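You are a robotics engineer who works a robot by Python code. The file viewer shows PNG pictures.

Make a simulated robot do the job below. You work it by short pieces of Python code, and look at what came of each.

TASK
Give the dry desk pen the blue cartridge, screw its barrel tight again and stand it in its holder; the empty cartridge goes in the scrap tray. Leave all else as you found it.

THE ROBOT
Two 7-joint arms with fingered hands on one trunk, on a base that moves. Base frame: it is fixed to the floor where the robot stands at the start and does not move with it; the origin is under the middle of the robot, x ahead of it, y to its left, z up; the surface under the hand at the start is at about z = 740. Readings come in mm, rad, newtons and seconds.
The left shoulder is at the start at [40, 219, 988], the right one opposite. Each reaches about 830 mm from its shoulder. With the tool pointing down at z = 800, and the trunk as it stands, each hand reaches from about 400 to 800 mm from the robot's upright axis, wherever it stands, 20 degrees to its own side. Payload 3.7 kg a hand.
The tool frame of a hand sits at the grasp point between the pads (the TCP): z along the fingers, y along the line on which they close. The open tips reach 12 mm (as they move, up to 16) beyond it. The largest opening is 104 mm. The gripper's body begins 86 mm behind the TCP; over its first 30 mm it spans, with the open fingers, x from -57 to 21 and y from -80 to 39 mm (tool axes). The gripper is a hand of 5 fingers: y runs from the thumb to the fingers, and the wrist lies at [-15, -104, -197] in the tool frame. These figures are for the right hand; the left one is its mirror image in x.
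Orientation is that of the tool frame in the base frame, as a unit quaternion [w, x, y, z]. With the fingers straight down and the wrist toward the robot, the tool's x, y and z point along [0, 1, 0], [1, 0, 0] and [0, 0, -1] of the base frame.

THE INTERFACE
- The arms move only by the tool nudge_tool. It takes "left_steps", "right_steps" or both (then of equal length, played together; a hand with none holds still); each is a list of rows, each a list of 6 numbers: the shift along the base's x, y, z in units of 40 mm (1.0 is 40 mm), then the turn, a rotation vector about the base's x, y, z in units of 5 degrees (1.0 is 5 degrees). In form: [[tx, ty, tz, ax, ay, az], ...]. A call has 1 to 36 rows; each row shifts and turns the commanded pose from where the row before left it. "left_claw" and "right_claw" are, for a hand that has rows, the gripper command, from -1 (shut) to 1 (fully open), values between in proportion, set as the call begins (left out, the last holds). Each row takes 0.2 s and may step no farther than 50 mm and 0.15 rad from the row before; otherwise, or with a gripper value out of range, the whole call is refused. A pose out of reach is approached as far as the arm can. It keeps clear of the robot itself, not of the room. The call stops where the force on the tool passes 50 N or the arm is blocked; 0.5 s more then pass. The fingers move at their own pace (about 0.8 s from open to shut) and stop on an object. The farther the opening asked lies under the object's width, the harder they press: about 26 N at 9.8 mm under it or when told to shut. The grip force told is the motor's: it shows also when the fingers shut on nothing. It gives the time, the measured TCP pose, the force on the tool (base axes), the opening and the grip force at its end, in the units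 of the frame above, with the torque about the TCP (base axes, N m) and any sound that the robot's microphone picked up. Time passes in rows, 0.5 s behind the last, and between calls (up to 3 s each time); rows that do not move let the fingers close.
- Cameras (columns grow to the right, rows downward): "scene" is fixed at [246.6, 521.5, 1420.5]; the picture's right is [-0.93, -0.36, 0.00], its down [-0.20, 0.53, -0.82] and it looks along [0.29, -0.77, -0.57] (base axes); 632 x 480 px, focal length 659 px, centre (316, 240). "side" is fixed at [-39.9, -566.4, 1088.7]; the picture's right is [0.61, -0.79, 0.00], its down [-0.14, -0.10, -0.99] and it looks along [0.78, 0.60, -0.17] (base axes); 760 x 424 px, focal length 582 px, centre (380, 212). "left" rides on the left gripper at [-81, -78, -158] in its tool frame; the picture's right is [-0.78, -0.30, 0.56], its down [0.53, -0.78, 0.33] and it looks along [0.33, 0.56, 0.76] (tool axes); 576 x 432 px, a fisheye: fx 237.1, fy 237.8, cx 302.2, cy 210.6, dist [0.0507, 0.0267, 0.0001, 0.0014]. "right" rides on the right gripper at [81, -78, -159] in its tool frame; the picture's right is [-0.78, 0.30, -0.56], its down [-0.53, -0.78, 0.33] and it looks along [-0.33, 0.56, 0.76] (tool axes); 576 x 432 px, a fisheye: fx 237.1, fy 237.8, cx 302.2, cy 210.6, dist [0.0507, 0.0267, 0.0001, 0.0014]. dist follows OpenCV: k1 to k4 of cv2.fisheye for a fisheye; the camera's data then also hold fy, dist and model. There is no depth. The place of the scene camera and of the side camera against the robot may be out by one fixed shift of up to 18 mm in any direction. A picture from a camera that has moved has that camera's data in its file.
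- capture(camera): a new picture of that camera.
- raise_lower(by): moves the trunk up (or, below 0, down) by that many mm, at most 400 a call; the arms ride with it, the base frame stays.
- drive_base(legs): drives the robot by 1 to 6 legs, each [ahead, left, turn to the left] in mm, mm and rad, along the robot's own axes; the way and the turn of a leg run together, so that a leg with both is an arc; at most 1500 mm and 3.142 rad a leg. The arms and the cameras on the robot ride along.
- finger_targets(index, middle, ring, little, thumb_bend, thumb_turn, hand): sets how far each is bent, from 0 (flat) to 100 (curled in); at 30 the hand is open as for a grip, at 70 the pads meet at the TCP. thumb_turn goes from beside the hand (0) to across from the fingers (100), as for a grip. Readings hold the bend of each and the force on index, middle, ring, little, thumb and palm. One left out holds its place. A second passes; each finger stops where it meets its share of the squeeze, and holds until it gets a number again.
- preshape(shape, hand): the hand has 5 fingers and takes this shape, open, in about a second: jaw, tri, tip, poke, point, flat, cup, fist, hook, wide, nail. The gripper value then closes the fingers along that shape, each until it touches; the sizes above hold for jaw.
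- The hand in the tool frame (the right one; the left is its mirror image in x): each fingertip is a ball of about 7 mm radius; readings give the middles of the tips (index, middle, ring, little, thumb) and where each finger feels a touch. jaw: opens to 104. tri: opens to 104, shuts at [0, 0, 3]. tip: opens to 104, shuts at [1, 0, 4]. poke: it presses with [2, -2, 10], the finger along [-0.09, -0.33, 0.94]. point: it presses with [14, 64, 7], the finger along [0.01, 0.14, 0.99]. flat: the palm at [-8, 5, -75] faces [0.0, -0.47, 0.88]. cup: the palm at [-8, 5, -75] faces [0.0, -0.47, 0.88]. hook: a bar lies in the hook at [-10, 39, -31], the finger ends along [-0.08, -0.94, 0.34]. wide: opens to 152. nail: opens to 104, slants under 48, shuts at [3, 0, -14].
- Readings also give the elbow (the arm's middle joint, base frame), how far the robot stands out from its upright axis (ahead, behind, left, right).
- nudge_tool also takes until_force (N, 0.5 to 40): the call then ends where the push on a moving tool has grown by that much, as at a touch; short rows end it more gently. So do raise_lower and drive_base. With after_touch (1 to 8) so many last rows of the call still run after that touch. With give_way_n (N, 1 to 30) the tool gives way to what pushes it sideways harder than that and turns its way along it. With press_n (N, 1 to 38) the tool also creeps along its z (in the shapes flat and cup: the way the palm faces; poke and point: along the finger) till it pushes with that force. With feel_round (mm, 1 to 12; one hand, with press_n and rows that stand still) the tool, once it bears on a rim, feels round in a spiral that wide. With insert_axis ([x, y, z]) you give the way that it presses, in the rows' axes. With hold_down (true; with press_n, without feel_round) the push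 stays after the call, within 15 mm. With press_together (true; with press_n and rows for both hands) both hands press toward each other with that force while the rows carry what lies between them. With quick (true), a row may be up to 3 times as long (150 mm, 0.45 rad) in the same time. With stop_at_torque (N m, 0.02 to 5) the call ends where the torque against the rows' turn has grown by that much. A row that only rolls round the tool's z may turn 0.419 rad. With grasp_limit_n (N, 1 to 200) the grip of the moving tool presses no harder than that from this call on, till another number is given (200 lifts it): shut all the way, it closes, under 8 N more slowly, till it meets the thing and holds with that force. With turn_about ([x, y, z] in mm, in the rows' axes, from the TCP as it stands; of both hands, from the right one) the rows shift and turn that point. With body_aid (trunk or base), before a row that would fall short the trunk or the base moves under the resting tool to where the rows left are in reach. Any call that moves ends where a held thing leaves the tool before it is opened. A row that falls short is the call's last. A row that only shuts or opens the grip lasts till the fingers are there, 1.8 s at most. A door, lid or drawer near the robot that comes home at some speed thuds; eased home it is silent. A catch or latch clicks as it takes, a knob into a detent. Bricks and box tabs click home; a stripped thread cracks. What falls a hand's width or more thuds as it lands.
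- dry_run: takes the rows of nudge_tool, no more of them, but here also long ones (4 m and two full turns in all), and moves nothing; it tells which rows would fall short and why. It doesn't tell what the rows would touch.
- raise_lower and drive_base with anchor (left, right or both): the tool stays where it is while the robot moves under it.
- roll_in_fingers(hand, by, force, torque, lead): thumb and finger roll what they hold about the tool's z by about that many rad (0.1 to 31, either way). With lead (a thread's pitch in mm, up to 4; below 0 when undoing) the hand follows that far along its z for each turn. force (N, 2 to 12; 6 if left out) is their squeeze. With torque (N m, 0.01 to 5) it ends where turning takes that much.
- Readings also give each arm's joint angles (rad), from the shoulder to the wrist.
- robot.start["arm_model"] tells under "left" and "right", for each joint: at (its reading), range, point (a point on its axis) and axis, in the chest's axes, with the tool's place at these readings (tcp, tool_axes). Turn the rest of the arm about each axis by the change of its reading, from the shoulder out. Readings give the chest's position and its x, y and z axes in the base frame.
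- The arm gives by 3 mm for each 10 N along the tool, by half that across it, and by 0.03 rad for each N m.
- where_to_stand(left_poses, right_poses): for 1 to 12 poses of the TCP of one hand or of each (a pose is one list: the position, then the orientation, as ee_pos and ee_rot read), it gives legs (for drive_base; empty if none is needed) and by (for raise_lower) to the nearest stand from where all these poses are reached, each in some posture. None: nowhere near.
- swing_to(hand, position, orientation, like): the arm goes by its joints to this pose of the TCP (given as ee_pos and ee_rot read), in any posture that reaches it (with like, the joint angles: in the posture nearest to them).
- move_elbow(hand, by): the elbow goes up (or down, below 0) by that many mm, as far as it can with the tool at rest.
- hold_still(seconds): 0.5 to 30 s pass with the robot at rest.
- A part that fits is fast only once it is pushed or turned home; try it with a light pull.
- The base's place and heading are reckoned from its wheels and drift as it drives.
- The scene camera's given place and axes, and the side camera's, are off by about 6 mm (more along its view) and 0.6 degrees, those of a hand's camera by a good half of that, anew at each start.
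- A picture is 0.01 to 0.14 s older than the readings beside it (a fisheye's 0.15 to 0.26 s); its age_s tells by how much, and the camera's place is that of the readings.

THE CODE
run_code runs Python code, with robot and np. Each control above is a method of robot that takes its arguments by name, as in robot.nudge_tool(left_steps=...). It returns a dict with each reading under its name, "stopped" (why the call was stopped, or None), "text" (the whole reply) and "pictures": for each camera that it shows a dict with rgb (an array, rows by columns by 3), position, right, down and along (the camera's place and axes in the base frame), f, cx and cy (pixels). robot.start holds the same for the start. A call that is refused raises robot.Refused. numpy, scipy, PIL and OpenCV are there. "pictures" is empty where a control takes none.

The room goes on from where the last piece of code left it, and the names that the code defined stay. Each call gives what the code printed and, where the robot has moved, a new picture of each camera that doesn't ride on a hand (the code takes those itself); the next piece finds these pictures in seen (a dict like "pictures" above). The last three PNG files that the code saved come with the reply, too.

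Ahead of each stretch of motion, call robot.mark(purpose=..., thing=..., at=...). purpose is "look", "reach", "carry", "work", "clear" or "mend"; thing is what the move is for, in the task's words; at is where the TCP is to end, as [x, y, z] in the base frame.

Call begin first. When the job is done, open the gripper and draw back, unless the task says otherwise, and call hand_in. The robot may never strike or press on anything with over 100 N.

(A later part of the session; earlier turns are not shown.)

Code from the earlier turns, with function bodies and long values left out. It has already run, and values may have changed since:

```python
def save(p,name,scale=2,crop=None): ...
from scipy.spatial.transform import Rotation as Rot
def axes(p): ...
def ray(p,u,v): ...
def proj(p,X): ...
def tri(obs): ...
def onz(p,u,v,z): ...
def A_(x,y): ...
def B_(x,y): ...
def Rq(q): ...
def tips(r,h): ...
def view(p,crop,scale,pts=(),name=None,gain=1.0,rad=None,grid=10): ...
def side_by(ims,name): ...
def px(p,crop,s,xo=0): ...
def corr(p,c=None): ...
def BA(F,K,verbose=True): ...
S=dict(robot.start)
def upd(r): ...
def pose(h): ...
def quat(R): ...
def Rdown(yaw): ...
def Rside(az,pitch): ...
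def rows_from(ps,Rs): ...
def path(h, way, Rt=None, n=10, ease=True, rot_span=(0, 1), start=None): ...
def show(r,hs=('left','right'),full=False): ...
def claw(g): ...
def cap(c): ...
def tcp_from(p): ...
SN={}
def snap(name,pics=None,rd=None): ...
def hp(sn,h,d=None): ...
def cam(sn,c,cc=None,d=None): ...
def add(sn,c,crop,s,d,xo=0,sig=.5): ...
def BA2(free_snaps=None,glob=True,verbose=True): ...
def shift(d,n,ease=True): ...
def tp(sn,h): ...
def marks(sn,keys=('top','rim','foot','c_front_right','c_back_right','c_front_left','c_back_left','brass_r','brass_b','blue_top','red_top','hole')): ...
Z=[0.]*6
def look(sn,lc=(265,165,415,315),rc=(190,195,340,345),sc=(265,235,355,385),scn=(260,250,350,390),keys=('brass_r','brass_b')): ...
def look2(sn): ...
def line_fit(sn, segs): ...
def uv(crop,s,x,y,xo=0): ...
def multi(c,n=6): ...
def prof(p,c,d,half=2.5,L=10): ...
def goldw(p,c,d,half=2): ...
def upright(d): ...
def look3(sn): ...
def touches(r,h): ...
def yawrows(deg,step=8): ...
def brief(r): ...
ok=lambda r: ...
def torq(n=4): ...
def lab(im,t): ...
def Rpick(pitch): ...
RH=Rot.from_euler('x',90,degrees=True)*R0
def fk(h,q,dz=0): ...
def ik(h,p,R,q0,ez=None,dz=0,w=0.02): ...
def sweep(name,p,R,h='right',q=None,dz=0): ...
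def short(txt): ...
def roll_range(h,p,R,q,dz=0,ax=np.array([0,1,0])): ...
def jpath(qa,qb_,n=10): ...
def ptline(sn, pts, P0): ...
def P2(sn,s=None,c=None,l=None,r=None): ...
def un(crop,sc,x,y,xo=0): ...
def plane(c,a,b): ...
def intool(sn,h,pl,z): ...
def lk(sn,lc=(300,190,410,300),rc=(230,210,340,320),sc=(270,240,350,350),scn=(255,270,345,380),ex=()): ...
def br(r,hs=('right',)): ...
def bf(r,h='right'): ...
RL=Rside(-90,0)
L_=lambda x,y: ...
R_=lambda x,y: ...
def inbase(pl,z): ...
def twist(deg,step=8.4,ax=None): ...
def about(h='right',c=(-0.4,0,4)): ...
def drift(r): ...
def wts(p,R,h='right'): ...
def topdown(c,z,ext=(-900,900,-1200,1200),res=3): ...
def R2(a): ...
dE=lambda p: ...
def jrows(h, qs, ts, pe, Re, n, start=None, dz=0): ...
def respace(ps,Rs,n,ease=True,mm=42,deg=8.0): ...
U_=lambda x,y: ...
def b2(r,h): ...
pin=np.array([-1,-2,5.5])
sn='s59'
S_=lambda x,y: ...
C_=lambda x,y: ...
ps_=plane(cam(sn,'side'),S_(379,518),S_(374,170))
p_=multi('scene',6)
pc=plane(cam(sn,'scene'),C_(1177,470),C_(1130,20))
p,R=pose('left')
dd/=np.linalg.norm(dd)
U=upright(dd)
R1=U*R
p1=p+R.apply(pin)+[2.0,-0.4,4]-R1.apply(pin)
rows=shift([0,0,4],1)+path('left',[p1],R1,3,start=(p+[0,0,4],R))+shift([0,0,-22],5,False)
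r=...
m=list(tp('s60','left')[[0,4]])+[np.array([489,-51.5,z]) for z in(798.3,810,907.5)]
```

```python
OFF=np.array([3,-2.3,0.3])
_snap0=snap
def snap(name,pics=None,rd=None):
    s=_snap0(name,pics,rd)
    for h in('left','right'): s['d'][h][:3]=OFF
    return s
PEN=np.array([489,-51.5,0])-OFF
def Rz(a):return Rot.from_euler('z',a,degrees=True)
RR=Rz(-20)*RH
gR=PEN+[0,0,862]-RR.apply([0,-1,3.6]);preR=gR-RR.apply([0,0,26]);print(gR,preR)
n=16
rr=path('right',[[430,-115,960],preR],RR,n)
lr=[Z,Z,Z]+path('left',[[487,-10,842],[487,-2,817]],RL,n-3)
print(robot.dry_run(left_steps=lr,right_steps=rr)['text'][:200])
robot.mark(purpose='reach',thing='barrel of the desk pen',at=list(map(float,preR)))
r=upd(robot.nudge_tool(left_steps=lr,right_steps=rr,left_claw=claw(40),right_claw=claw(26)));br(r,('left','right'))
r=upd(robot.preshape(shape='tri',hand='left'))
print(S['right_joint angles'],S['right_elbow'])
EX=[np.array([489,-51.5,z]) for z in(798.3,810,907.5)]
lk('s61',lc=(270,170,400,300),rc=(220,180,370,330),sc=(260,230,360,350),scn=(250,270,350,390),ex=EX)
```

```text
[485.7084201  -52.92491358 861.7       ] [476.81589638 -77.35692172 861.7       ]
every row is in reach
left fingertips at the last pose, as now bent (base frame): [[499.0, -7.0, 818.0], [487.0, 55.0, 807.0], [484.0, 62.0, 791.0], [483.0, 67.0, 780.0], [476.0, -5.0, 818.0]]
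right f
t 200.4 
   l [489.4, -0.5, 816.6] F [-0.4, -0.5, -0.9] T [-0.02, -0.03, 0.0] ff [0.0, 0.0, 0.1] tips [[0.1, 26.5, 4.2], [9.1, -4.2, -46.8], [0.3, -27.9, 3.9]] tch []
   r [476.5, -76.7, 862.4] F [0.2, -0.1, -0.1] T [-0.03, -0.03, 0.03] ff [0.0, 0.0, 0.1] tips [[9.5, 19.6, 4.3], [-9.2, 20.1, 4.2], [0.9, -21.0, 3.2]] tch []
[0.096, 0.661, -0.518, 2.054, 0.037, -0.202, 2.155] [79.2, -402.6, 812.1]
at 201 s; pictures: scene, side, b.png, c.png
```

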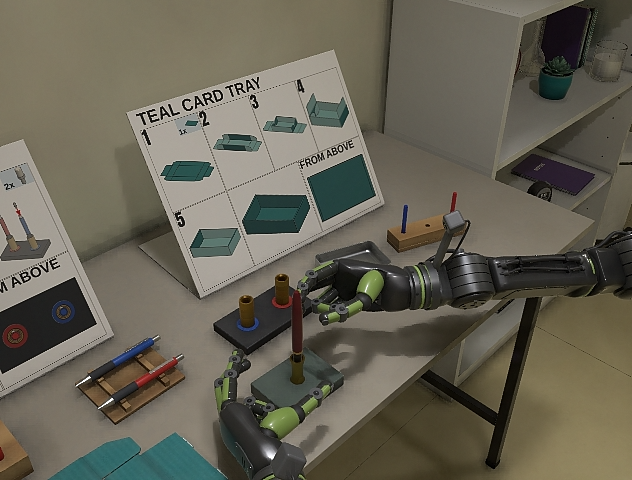

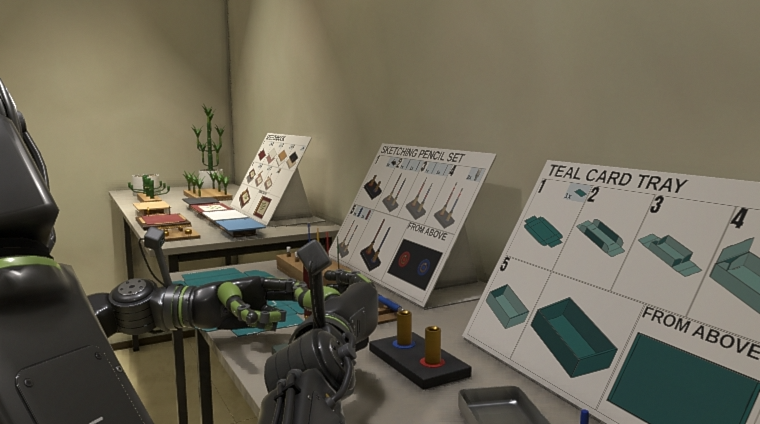

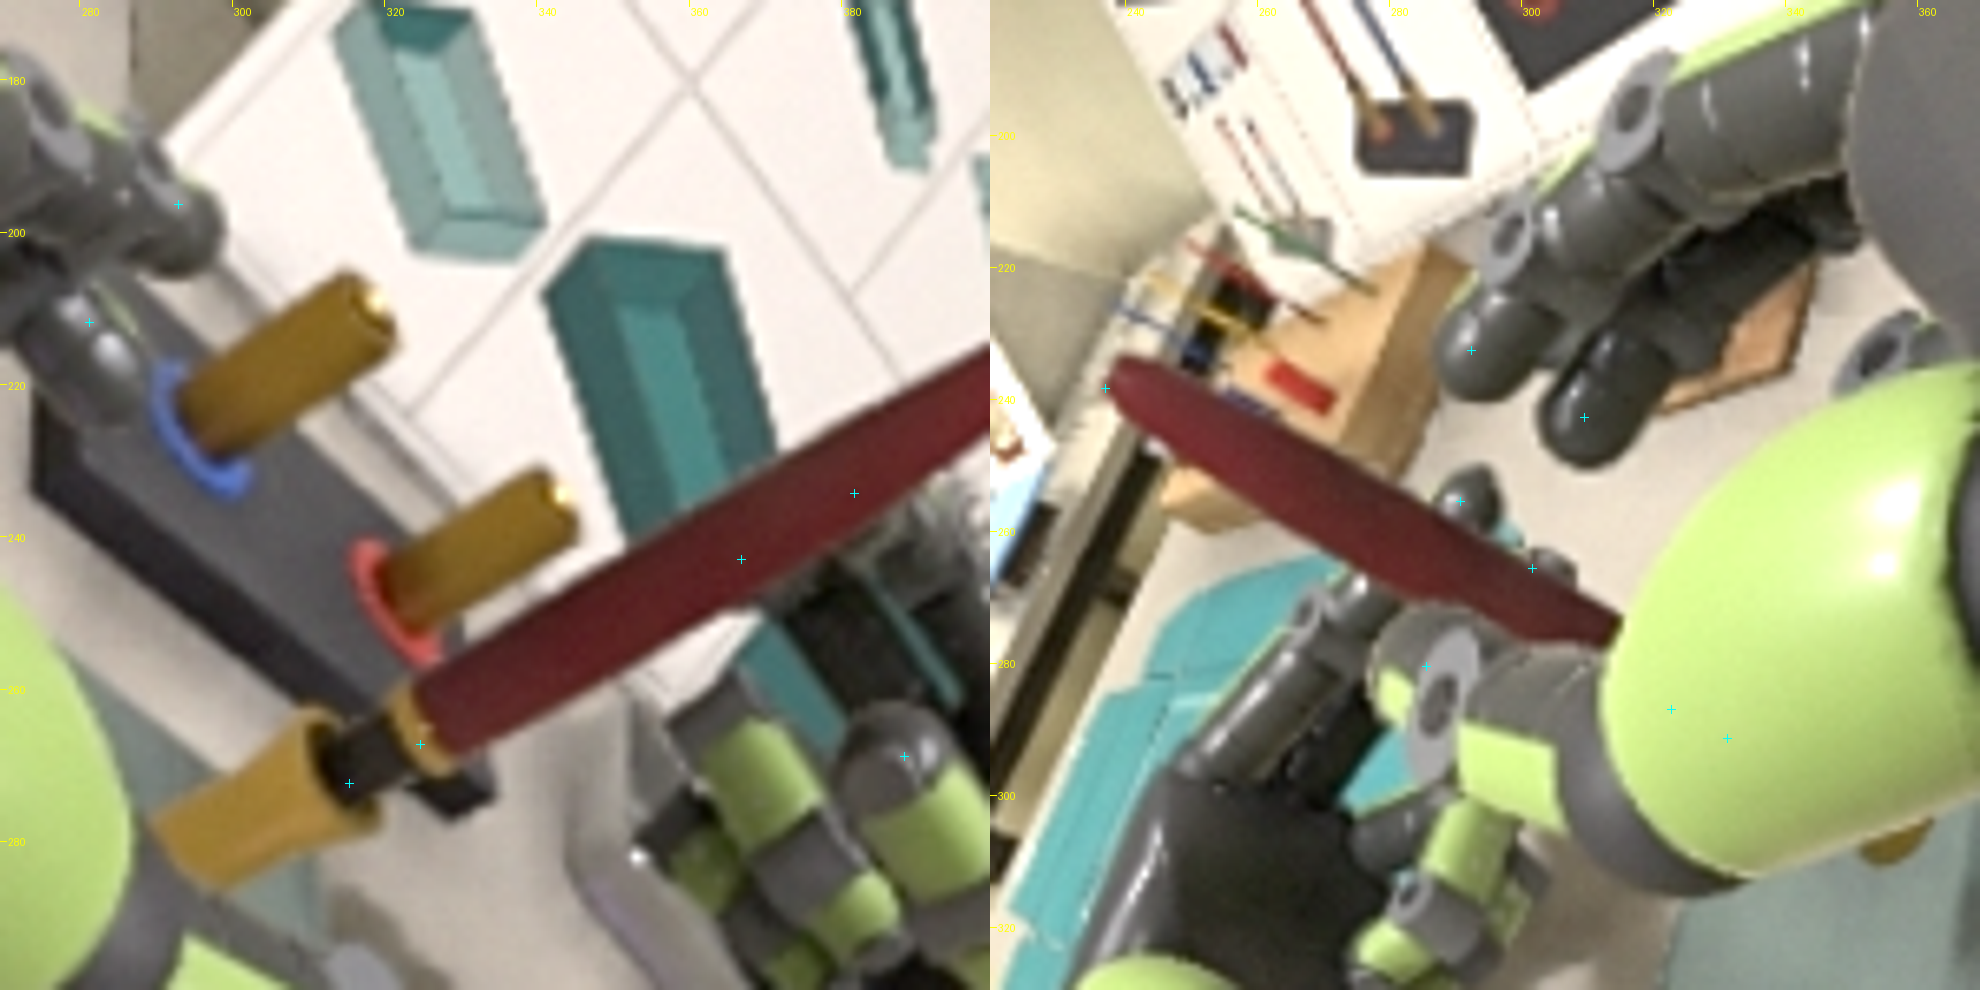

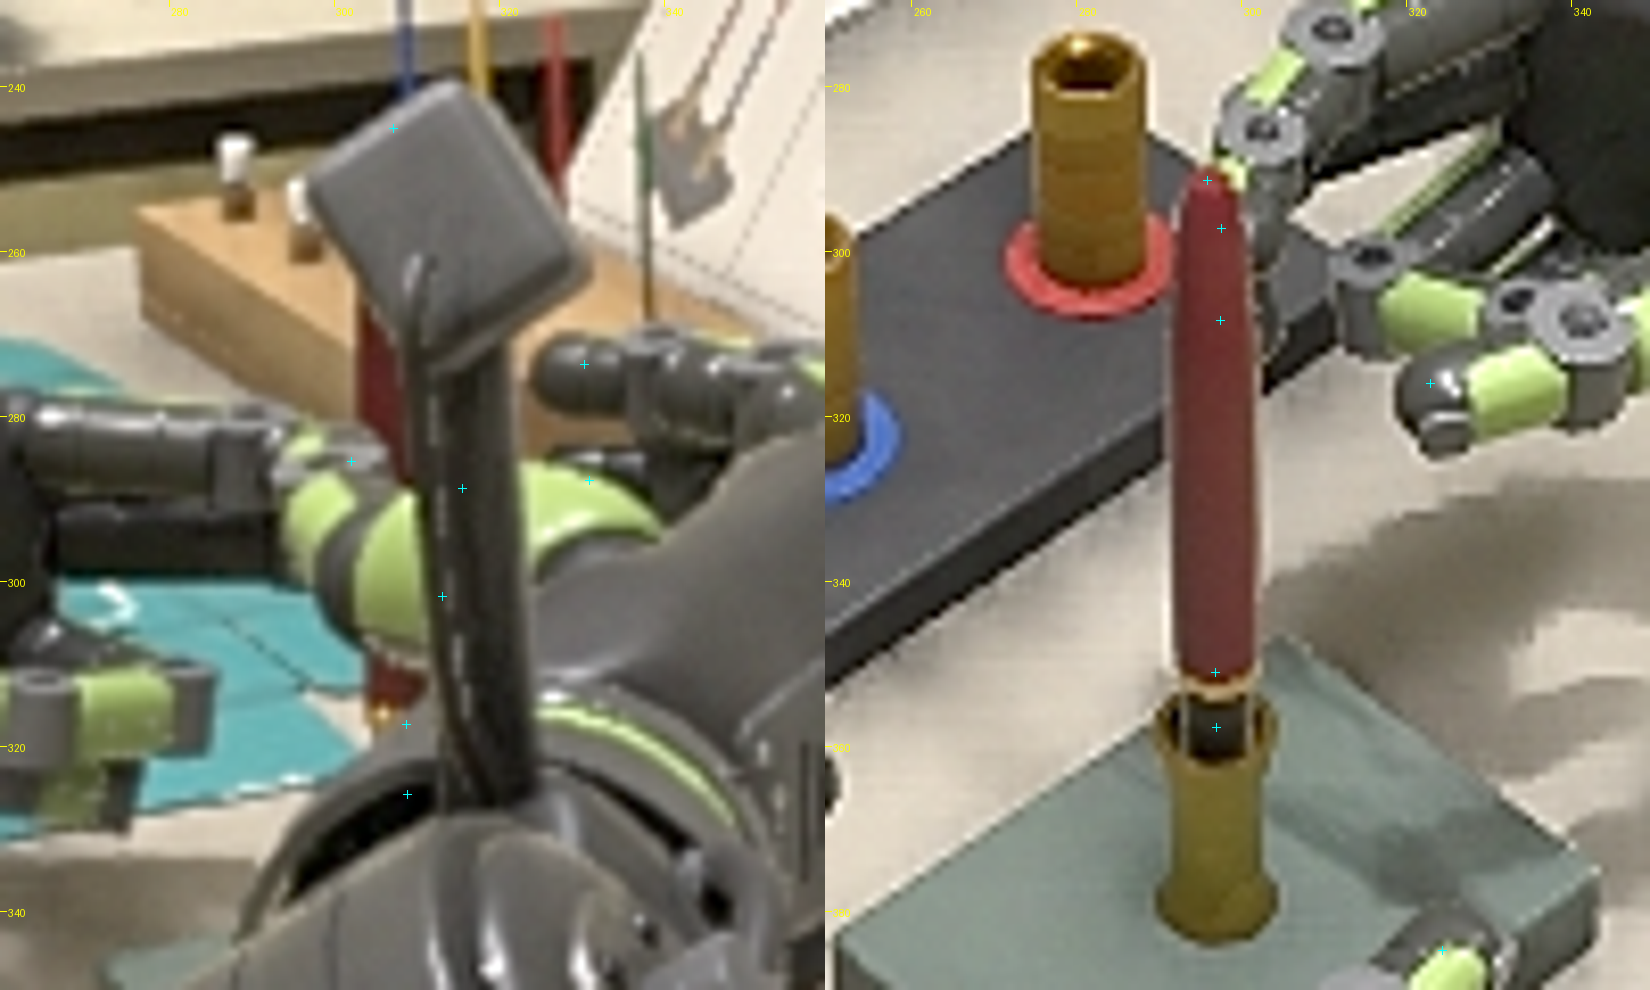

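```python
sn='s61'
L_=lambda x,y:un((270,170),990/130,x,y);R_=lambda x,y:un((220,180),990/150,x,y,990);S_=lambda x,y:un((260,230),8.25,x,y);C_=lambda x,y:un((250,270),8.25,x,y,825)
SN[sn]['d']['right'][:3]=[1.5,-1.7,-1.2]
pr=plane(cam(sn,'right'),R_(1122,376),R_(1400,545));pc=plane(cam(sn,'scene'),C_(1215,680),C_(1209,180));pl_=plane(cam(sn,'left'),L_(420,728),L_(985,385))
ps_=plane(cam(sn,'side'),S_(404,724),S_(394,300))
t,R=hp(sn,'right')
for pls in([pr,pc],[pc,ps_],[pr,ps_],[pl_,ps_]):
    xy=inbase(pls,861)[0];print(xy,R.inv().apply(np.r_[xy,861]-t).round(1))
q=np.array(S['right_joint angles'])
for a in(-20,0,15,30,45):
    Ra=Rz(a)*RH;q,e,el=ik('right',PEN+[0,0,882]-Ra.apply([0,-1,3.6]),Ra,q,w=0.5);print(a,q.round(2),el.round(),dE(el).round())
```

```text
[489.1 -51.9] [-0.2  1.5 28.7]
[488.8 -51.1] [-0.2  0.9 29.3]
[500.4 -39.6] [-0.3  7.9 44.1]
[490.4 -49.5] [-0.2  1.9 31.4]
-20 [ 0.19  0.61 -0.57  2.06  0.04 -0.3   2.14] [ 100. -388.  809.] 127.0
0 [ 0.65  0.89 -1.05  1.84  0.12  0.14  2.44] [ 172. -451.  903.] 37.0
15 [ 0.92  0.86 -1.3   1.6  -0.02  0.51  2.69] [ 213. -445.  937.] 2.0
30 [ 1.06  0.74 -1.4   1.32 -0.1   0.89  2.8 ] [ 252. -415.  949.] -22.0
45 [ 1.15  0.54 -1.45  0.96 -0.16  1.29  2.84] [ 293. -363.  954.] -39.0
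at 201 s; pictures: none, as the robot has not moved
```

```python
p,R=pose('right');dv=R.apply([0,2.0,25.2]);print(dv)
robot.mark(purpose='reach',thing='barrel of the desk pen',at=list(map(float,p+dv)))
r=upd(robot.nudge_tool(right_steps=shift(dv,5),right_claw=claw(22)));br(r)
lk('s62',lc=(320,190,420,290),rc=(230,200,340,310),sc=(270,240,350,330),scn=(265,280,335,370),ex=EX)
```

```text
[10.42189367 23.03067331  0.11054136]
t 202.7 
   r [485.8, -53.1, 864.0] F [-0.7, -0.5, -1.0] T [-0.01, 0.02, 0.0] ff [0.0, 0.0, 0.1] tips [[8.6, 18.1, 4.4], [-9.1, 18.3, 4.0], [0.5, -18.6, 2.4]] tch []
at 203 s; pictures: scene, side, b.png, c.png
```

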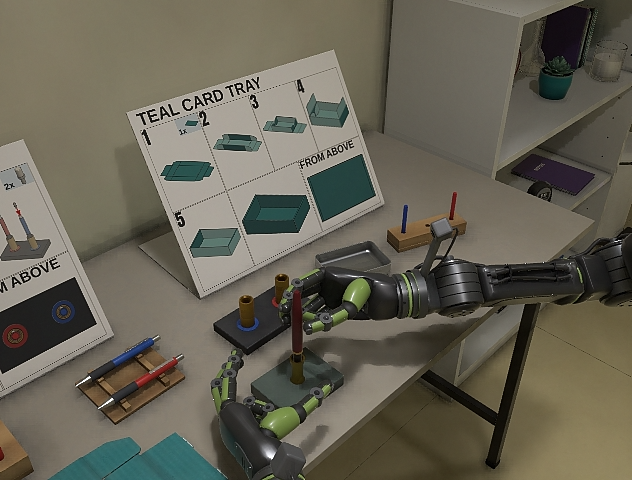

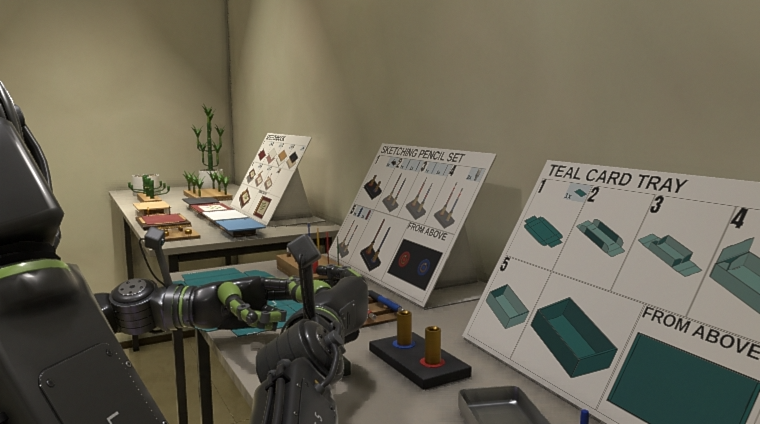

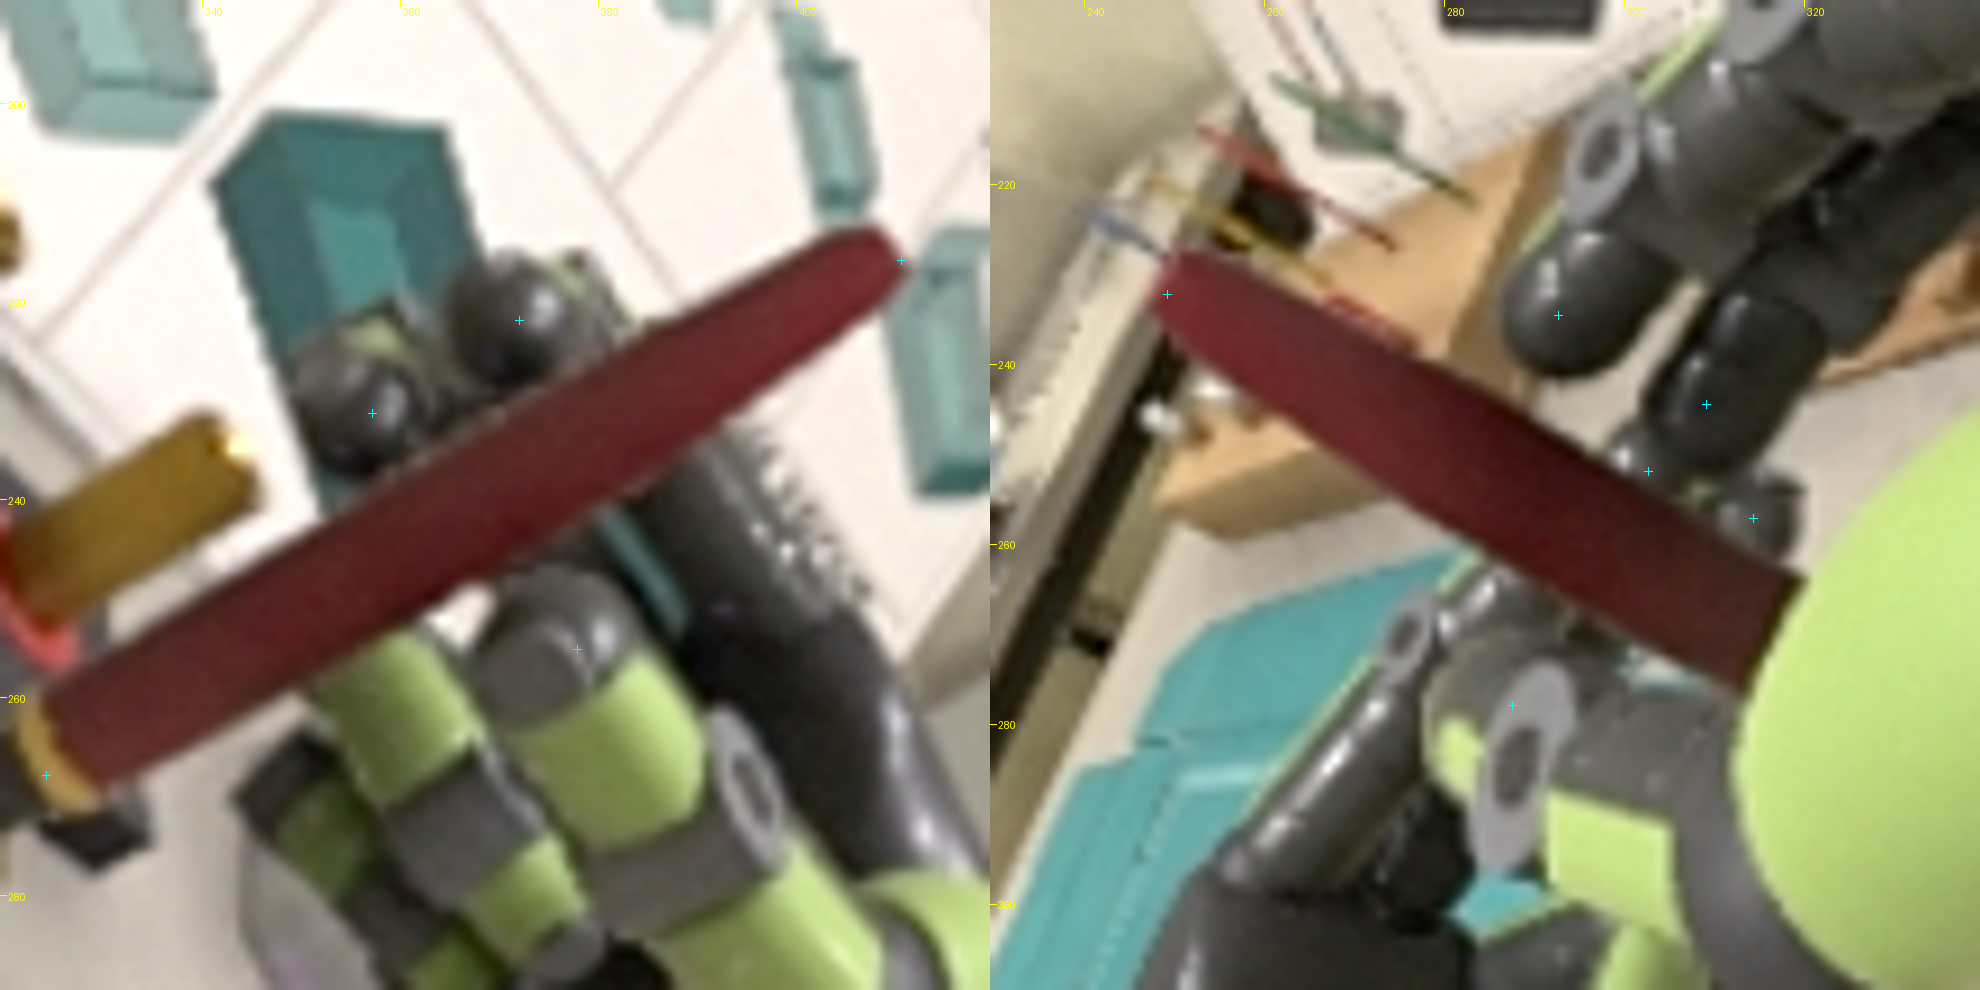

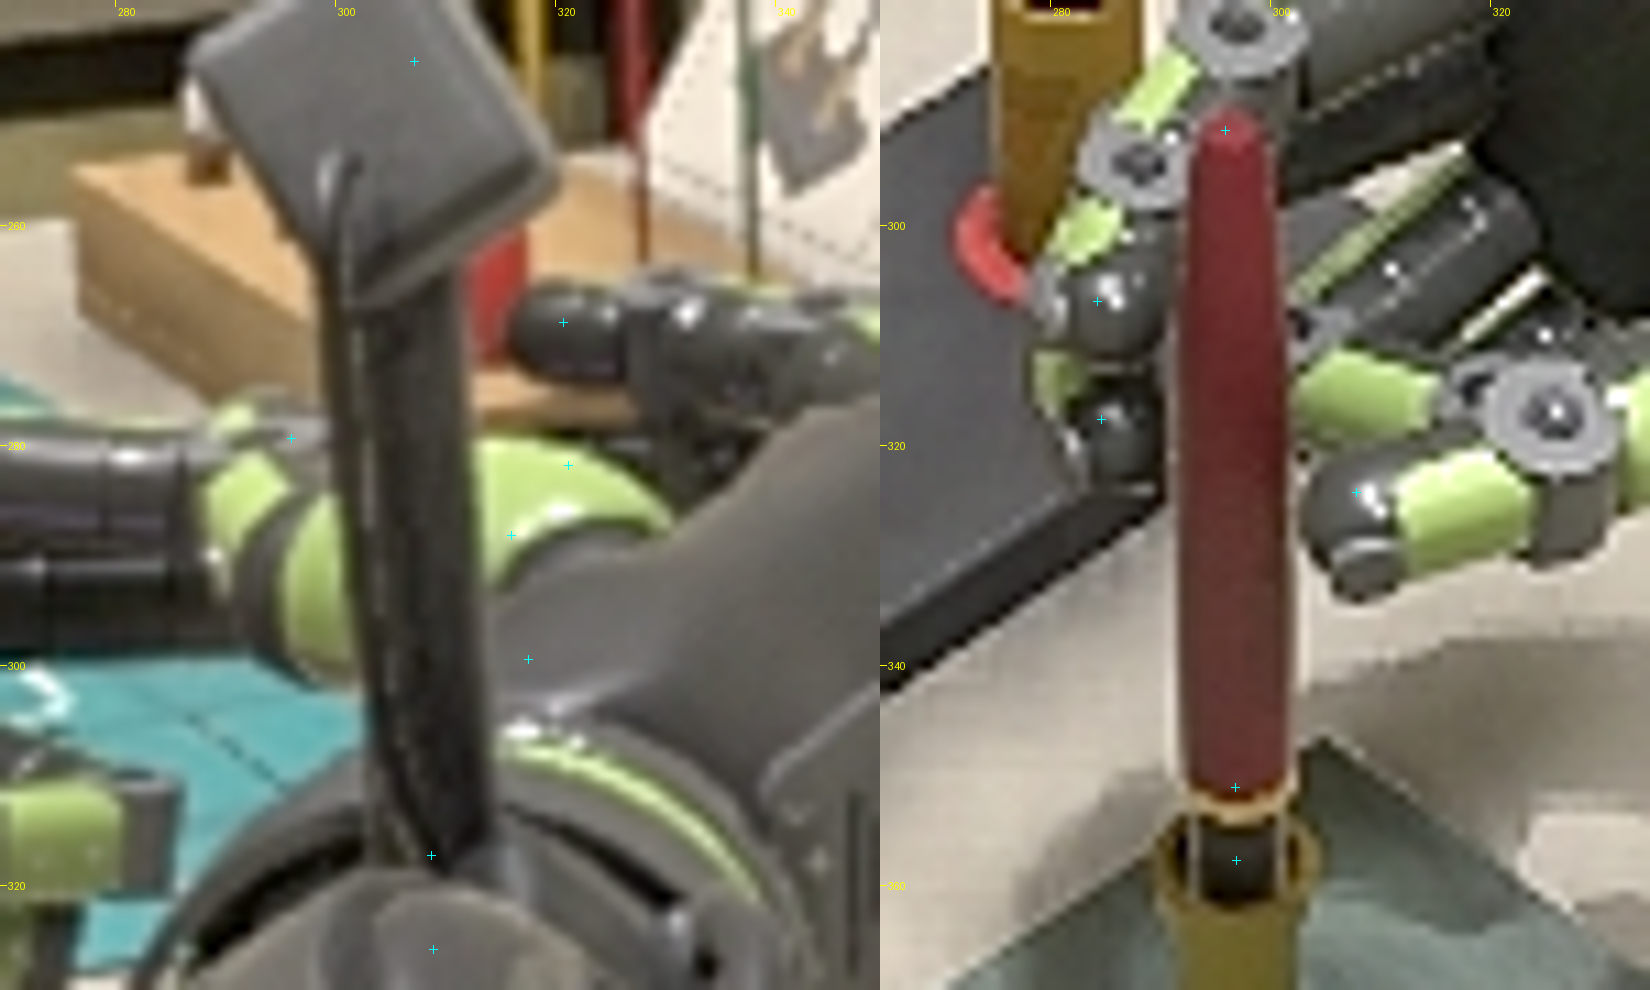

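```python
r=upd(robot.nudge_tool(right_steps=[Z],right_claw=-1,grasp_limit_n=6.5));br(r)
TT=[[x for x in touches(r,'right') if x]]
for i in range(1):
    r=upd(robot.hold_still(seconds=0.5));br(r);TT.append([x for x in touches(r,'right') if x])
print(np.mean(TT,0).round(1))
```

```text
t 205.9 
   r [485.7, -53.5, 864.2] F [-0.07, -0.13, -0.14] T [-0.01, -0.01, 0.01] ff [2.0, 3.6, 5.4] tips [[8.4, 9.7, 3.8], [-8.9, 9.7, 5.2], [0.1, -14.3, 3.1]] tch [[8.3, 4.0, 3.9], [-9.3, 5.2, 4.6], [0.1, -8.3, 3.9]]
t 206.4 
   r [485.7, -53.6, 864.0] F [-0.01, -0.04, 0.26] T [-0.03, 0.0, 0.02] ff [2.6, 4.5, 7.0] tips [[8.4, 9.7, 3.8], [-8.0, 10.2, 4.4], [0.1, -14.3, 3.1]] tch [[7.9, 4.0, 3.4], [-8.4, 5.2, 3.7], [0.5, -8.6, 4.1]]
[[ 8.1  4.   3.6]
 [-8.9  5.2  4.2]
 [ 0.3 -8.4  4. ]]
at 206 s; pictures: scene, side
```

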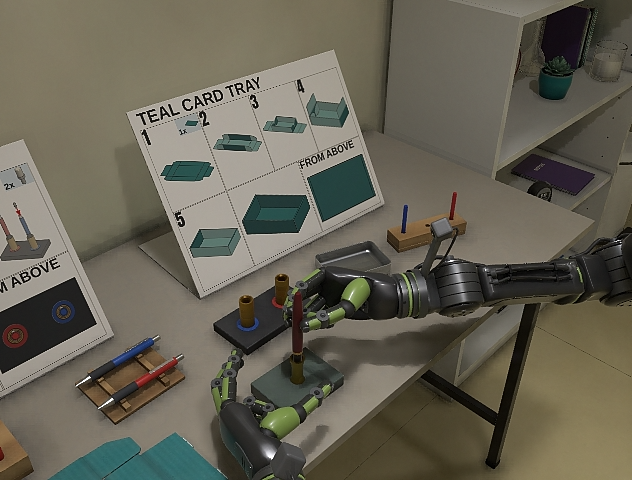

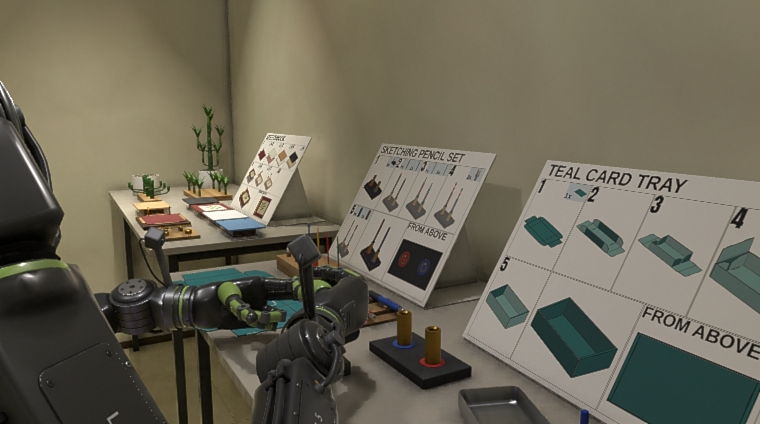

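```python
robot.mark(purpose='reach',thing='grip section of the desk pen',at=[488.5,-45.7,815.5])
n=8
rr=shift([0,0,21],4)+[Z]*4
lr=[Z]+path('left',[[488.5,-45.5,815.8]],RL,7)
r=upd(robot.nudge_tool(left_steps=lr,right_steps=rr,left_claw=claw(23),grasp_limit_n=7));br(r,('left','right'))
OFF=np.array([1.7,-1.9,-0.3])
lk('s63',lc=(270,200,370,300),rc=(230,210,380,340),sc=(270,260,350,350),scn=(265,300,335,390),ex=[np.array([489,-51.5,z]) for z in(798.3,831)])
```

```text
t 208.5 
   l [486.8, -46.8, 814.6] F [-0.1, 0.3, 0.2] T [0.01, 0.0, 0.0] ff [0.1, 0.0, 0.1] tips [[-8.5, 18.8, 4.7], [8.8, 18.0, 4.5], [-0.5, -18.4, 3.0]] tch []
   r [485.6, -52.5, 884.7] F [-0.4, -0.6, 0.5] T [-0.03, -0.02, -0.02] ff [2.5, 4.9, 7.2] tips [[8.3, 9.5, 3.7], [-8.8, 8.6, 5.5], [0.1, -14.3, 3.1]] tch [[7.3, 4.8, 4.8], [-9.2, 4.4, 5.4], [0.0, -8.6, 3.5]]
at 208 s; pictures: scene, side, c.png
```

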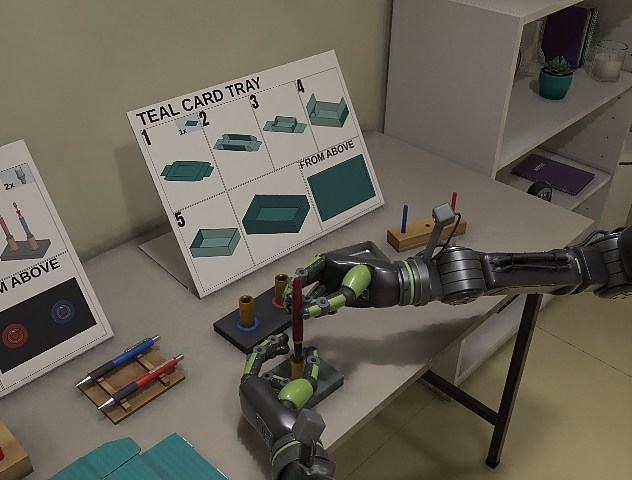

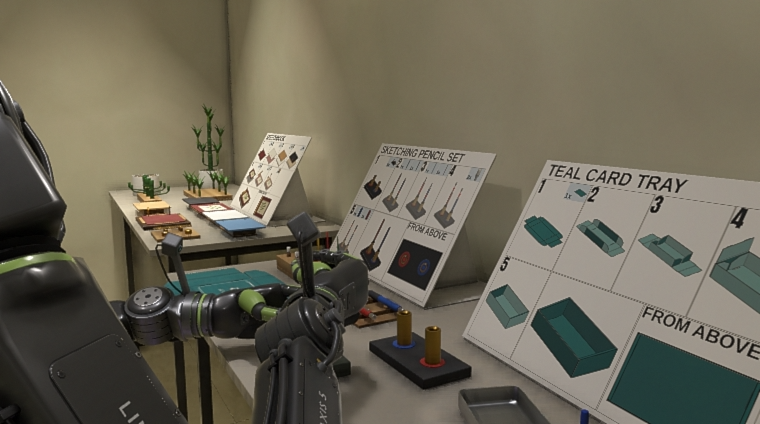

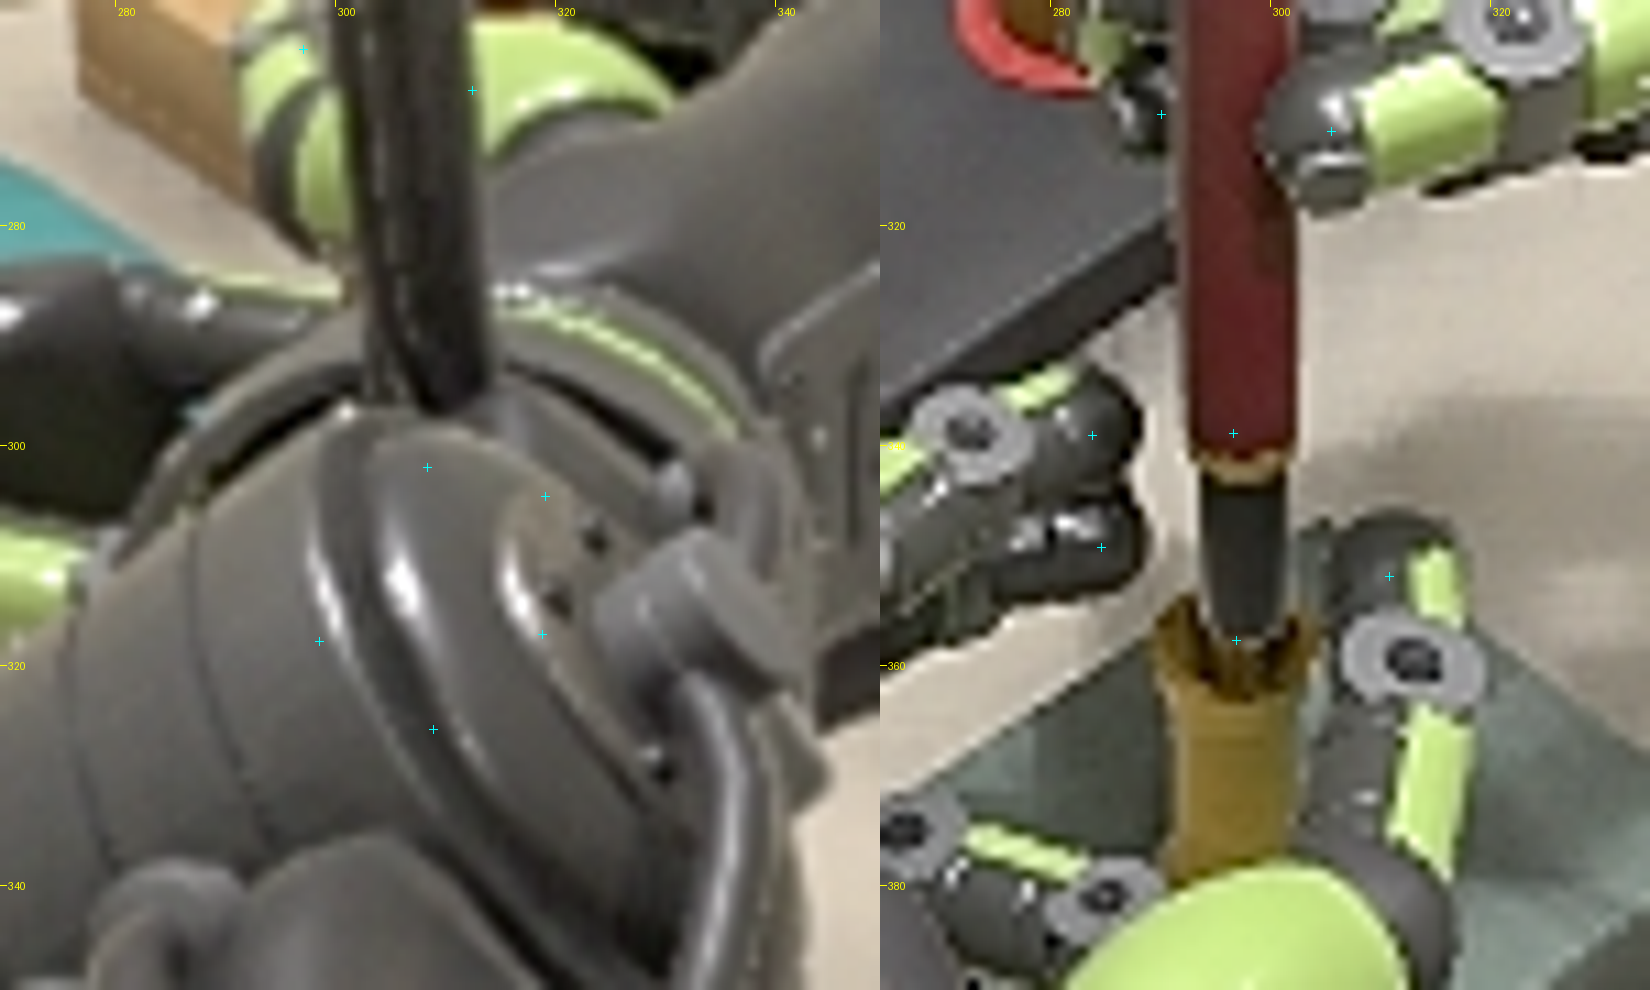

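```python
side_by([view(cam(s,'left'),(270,205,360,285),9,list(tp(s,'left')[[0,1,4]]),gain=1.8,grid=10) for s in('s45','s63')],'a.png')
side_by([view(cam('s45','scene'),(270,310,330,370),13,[],gain=1.6),view(cam('s63','scene'),(270,322,330,382),13,[],gain=1.6)],'b.png')
```

```text
at 208 s; pictures: a.png, b.png
```

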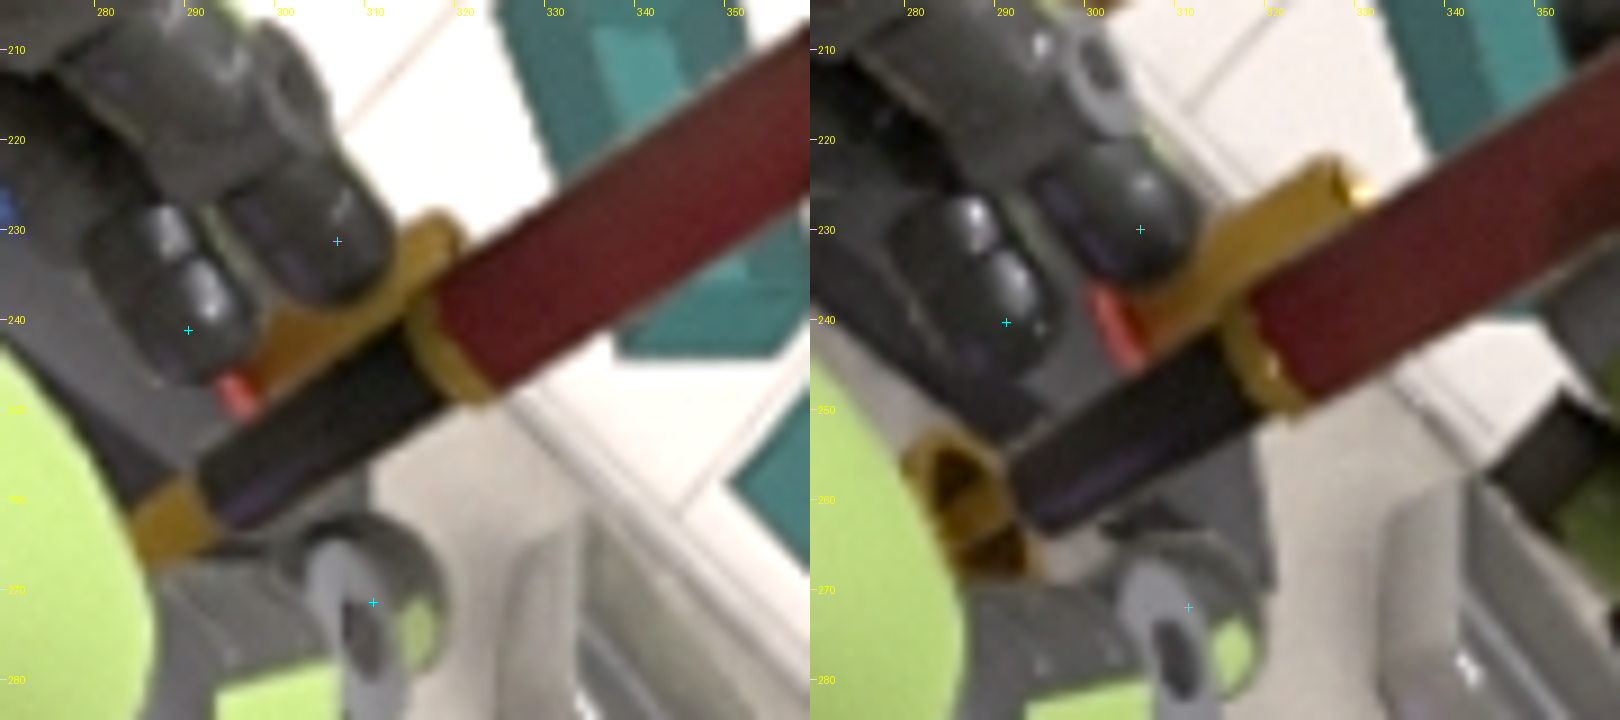

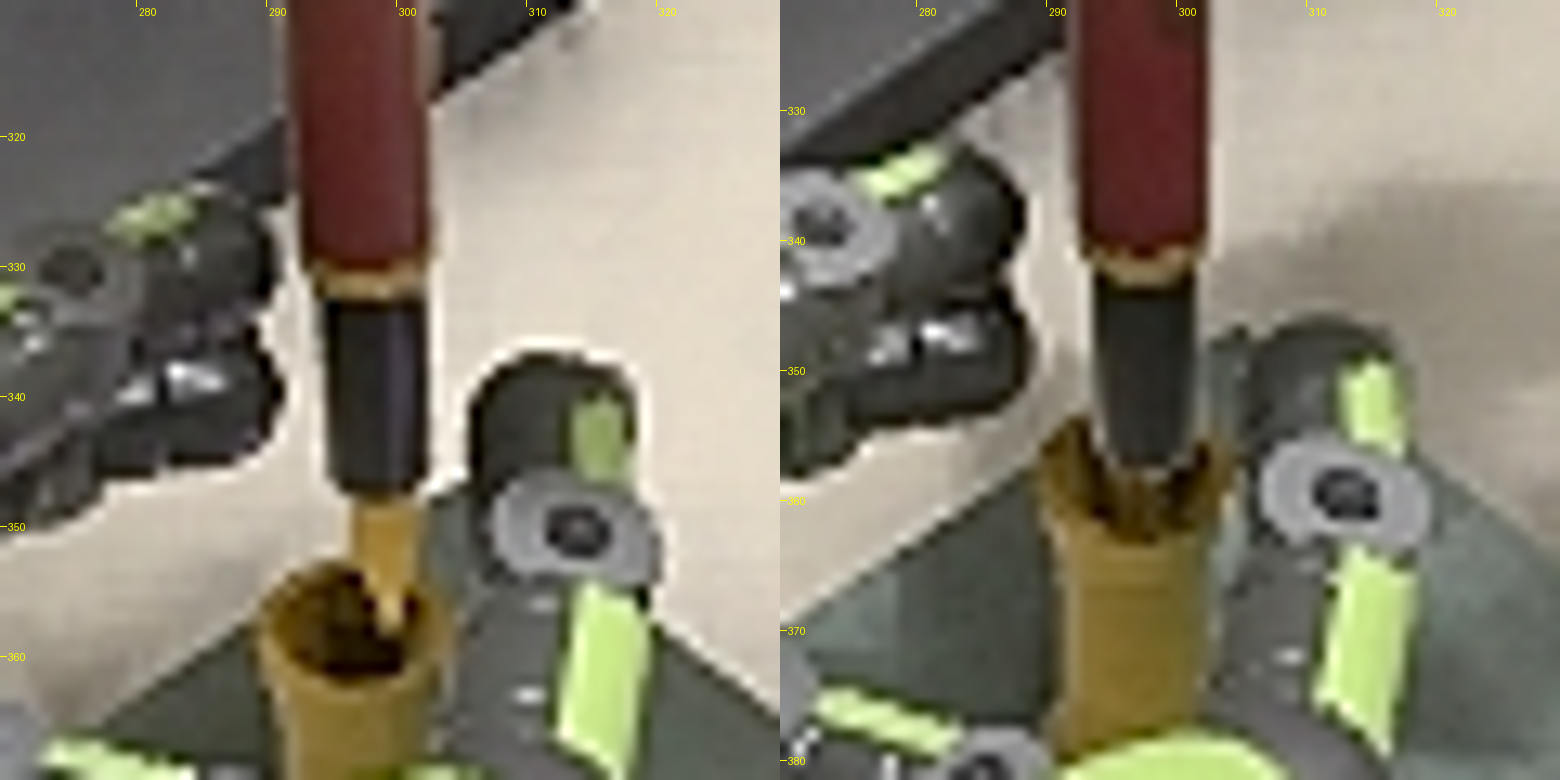

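```python
r=upd(robot.nudge_tool(left_steps=[Z],left_claw=-1,grasp_limit_n=7));br(r,('left','right'))
TT=[[x for x in touches(r,'left') if x]]
r=upd(robot.hold_still(seconds=0.5));br(r,('left','right'));TT.append([x for x in touches(r,'left') if x])
print(np.mean(TT,0).round(1))
def pivot_rows(h,deg,step=8.0,c=(0,-1.5,4)):
    p,R=pose(h);P0=p+R.apply(c);n=int(np.ceil(abs(deg)/step));Rs=[Rz(deg*i/n)*R for i in range(n+1)]
    return rows_from(np.array([P0-x.apply(c) for x in Rs]),Rs)
print(robot.dry_run(right_steps=pivot_rows('right',55))['text'][:300]);print(pose('right')[1].as_matrix().round(3),pose('left')[1].as_matrix().round(3))
```

```text
t 209.8 
   l [487.1, -46.4, 814.5] F [0.06, -0.05, 0.31] T [-0.01, 0.0, -0.03] ff [1.5, 1.2, 2.9] tips [[-9.9, 7.2, 4.4], [7.6, 7.3, 3.6], [-0.1, -14.2, 2.6]] tch [[-8.8, 1.7, 2.8], [8.2, 1.6, 2.7], [0.1, -8.1, 2.7]]
   r [485.6, -52.4, 884.7] F [0.2, -0.17, 0.01] T [-0.02, -0.04, -0.02] ff [2.1, 5.4, 7.4] tips [[9.3, 10.0, 3.6], [-8.3, 8.5, 4.2], [0.2, -15.3, 3.3]] tch [[9.0, 5.2, 4.0], [-8.4, 3.9, 3.3], [-0.1, -8.8, 3.8]]
t 210.3 
   l [486.7, -47.1, 814.7] F [-0.28, -0.88, 0.21] T [0.01, -0.04, 0.01] ff [3.5, 3.0, 7.2] tips [[-7.9, 7.3, 4.5], [8.6, 8.0, 4.3], [-0.8, -12.6, 3.3]] tch [[-7.6, 2.6, 2.0], [9.6, 2.8, 1.7], [0.3, -7.0, 0.8]]
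   r [485.6, -52.5, 884.7] F [0.05, -0.08, 0.31] T [-0.02, 0.01, 0.0] ff [2.0, 5.4, 7.3] tips [[9.3, 10.0, 3.6], [-8.3, 8.5, 4.2], [0.2, -15.3, 3.3]] tch [[8.7, 4.9, 4.2], [-9.1, 4.4, 4.7], [-0.3, -8.8, 4.4]]
[[-8.2  2.2  2.4]
 [ 8.9  2.2  2.2]
 [ 0.2 -7.6  1.8]]
every row is in reach
right fingertips at the last pose, as now bent (base frame): [[495.0, -43.0, 893.0], [494.0, -44.0, 875.0], [523.0, -107.0, 859.0], [525.0, -113.0, 847.0], [475.0, -58.0, 884.0]]
[[-0.003  0.941  0.339]
 [-0.004 -0.339  0.941]
 [ 1.     0.001  0.004]] [[-0.001  1.     0.003]
 [-0.005  0.003 -1.   ]
 [-1.    -0.001  0.005]]
at 210 s; pictures: scene, side
```

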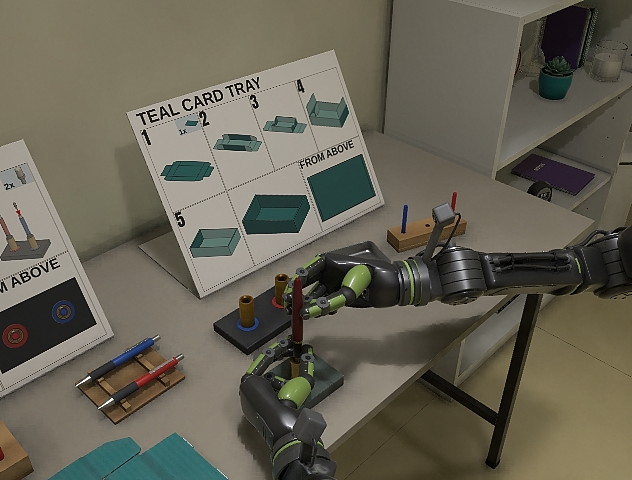

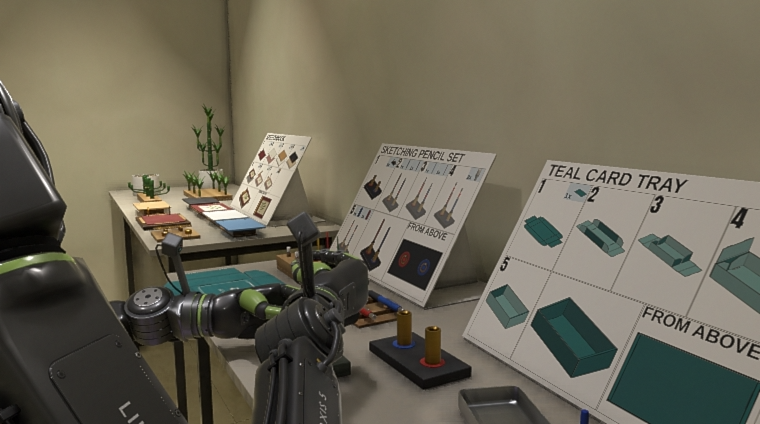

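```python
robot.mark(purpose='mend',thing='grip section of the desk pen',at=[486,-44,815])
r=upd(robot.nudge_tool(left_steps=[Z]+shift([-1.0,2.7,0.2],2),left_claw=claw(16)));br(r,('left','right'))
r=upd(robot.nudge_tool(left_steps=[Z],left_claw=-1,grasp_limit_n=7));br(r,('left',))
TT=[]
for i in range(2):
    r=upd(robot.hold_still(seconds=0.5));br(r,('left','right'));TT.append([x for x in touches(r,'left') if x])
print(np.mean(TT,0).round(1))
snap('s64')
side_by([view(cam(s,'left'),(270,205,360,285),9,list(tp(s,'left')[[0,1,4]]),gain=1.8,grid=10) for s in('s46','s64')],'a.png')
view(cam('s64','scene'),(270,290,340,382),11,[],gain=1.6,name='b.png')
```

```text
t 211.9 
   l [486.2, -44.4, 815.8] F [0.1, 1.4, 1.3] T [-0.02, 0.0, -0.01] ff [0.0, 0.1, 0.0] tips [[-7.7, 14.5, 3.5], [9.1, 14.3, 3.7], [-0.4, -16.7, 3.8]] tch []
   r [485.5, -52.4, 884.7] F [0.0, 0.5, 0.0] T [-0.04, 0.01, 0.04] ff [2.1, 5.4, 7.4] tips [[9.3, 10.0, 3.6], [-8.3, 8.5, 4.2], [0.2, -15.3, 3.3]] tch [[8.9, 4.1, 4.3], [-9.0, 4.2, 4.5], [0.6, -9.2, 5.0]]
t 212.8 
   l [486.2, -44.6, 815.8] F [0.24, 0.07, -0.04] T [0.01, -0.01, -0.01] ff [2.7, 3.0, 6.1] tips [[-9.5, 10.1, 3.7], [9.2, 9.8, 4.2], [-0.6, -12.0, 3.1]] tch [[-8.9, 4.7, 3.2], [8.6, 4.6, 3.6], [-0.1, -6.5, 3.9]]
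t 213.3 
   l [486.1, -44.6, 815.8] F [-0.28, -0.45, -0.05] T [-0.01, 0.0, -0.01] ff [3.7, 3.3, 7.4] tips [[-9.5, 10.1, 3.7], [9.2, 9.8, 4.2], [0.3, -10.6, 2.4]] tch [[-9.2, 5.7, 3.0], [8.6, 4.8, 3.7], [-0.3, -5.4, 3.2]]
   r [485.6, -52.4, 884.8] F [0.09, -0.07, 0.42] T [0.01, -0.06, 0.01] ff [1.8, 5.7, 7.2] tips [[9.3, 10.0, 3.6], [-8.3, 8.5, 4.2], [0.2, -15.3, 3.3]] tch [[9.4, 4.1, 4.9], [-10.2, 3.9, 5.3], [0.5, -8.6, 4.0]]
t 213.8 
   l [486.2, -44.6, 815.8] F [-0.31, -0.23, -0.22] T [0.04, -0.02, 0.01] ff [3.5, 3.2, 7.2] tips [[-9.5, 10.1, 3.7], [9.2, 9.8, 4.2], [0.3, -10.6, 2.4]] tch [[-9.4, 4.3, 3.4], [8.8, 4.4, 2.1], [-0.4, -7.1, 3.4]]
   r [485.6, -52.4, 884.8] F [0.79, 0.25, 0.1] T [-0.02, 0.0, -0.01] ff [1.8, 5.8, 7.3] tips [[9.3, 10.0, 3.6], [-8.3, 8.5, 4.2], [0.2, -15.3, 3.3]] tch [[9.4, 3.8, 5.1], [-8.5, 4.4, 5.0], [0.6, -9.1, 3.6]]
[[-9.3  5.   3.2]
 [ 8.7  4.6  2.9]
 [-0.4 -6.2  3.3]]
at 214 s; pictures: scene, side, a.png, b.png
```

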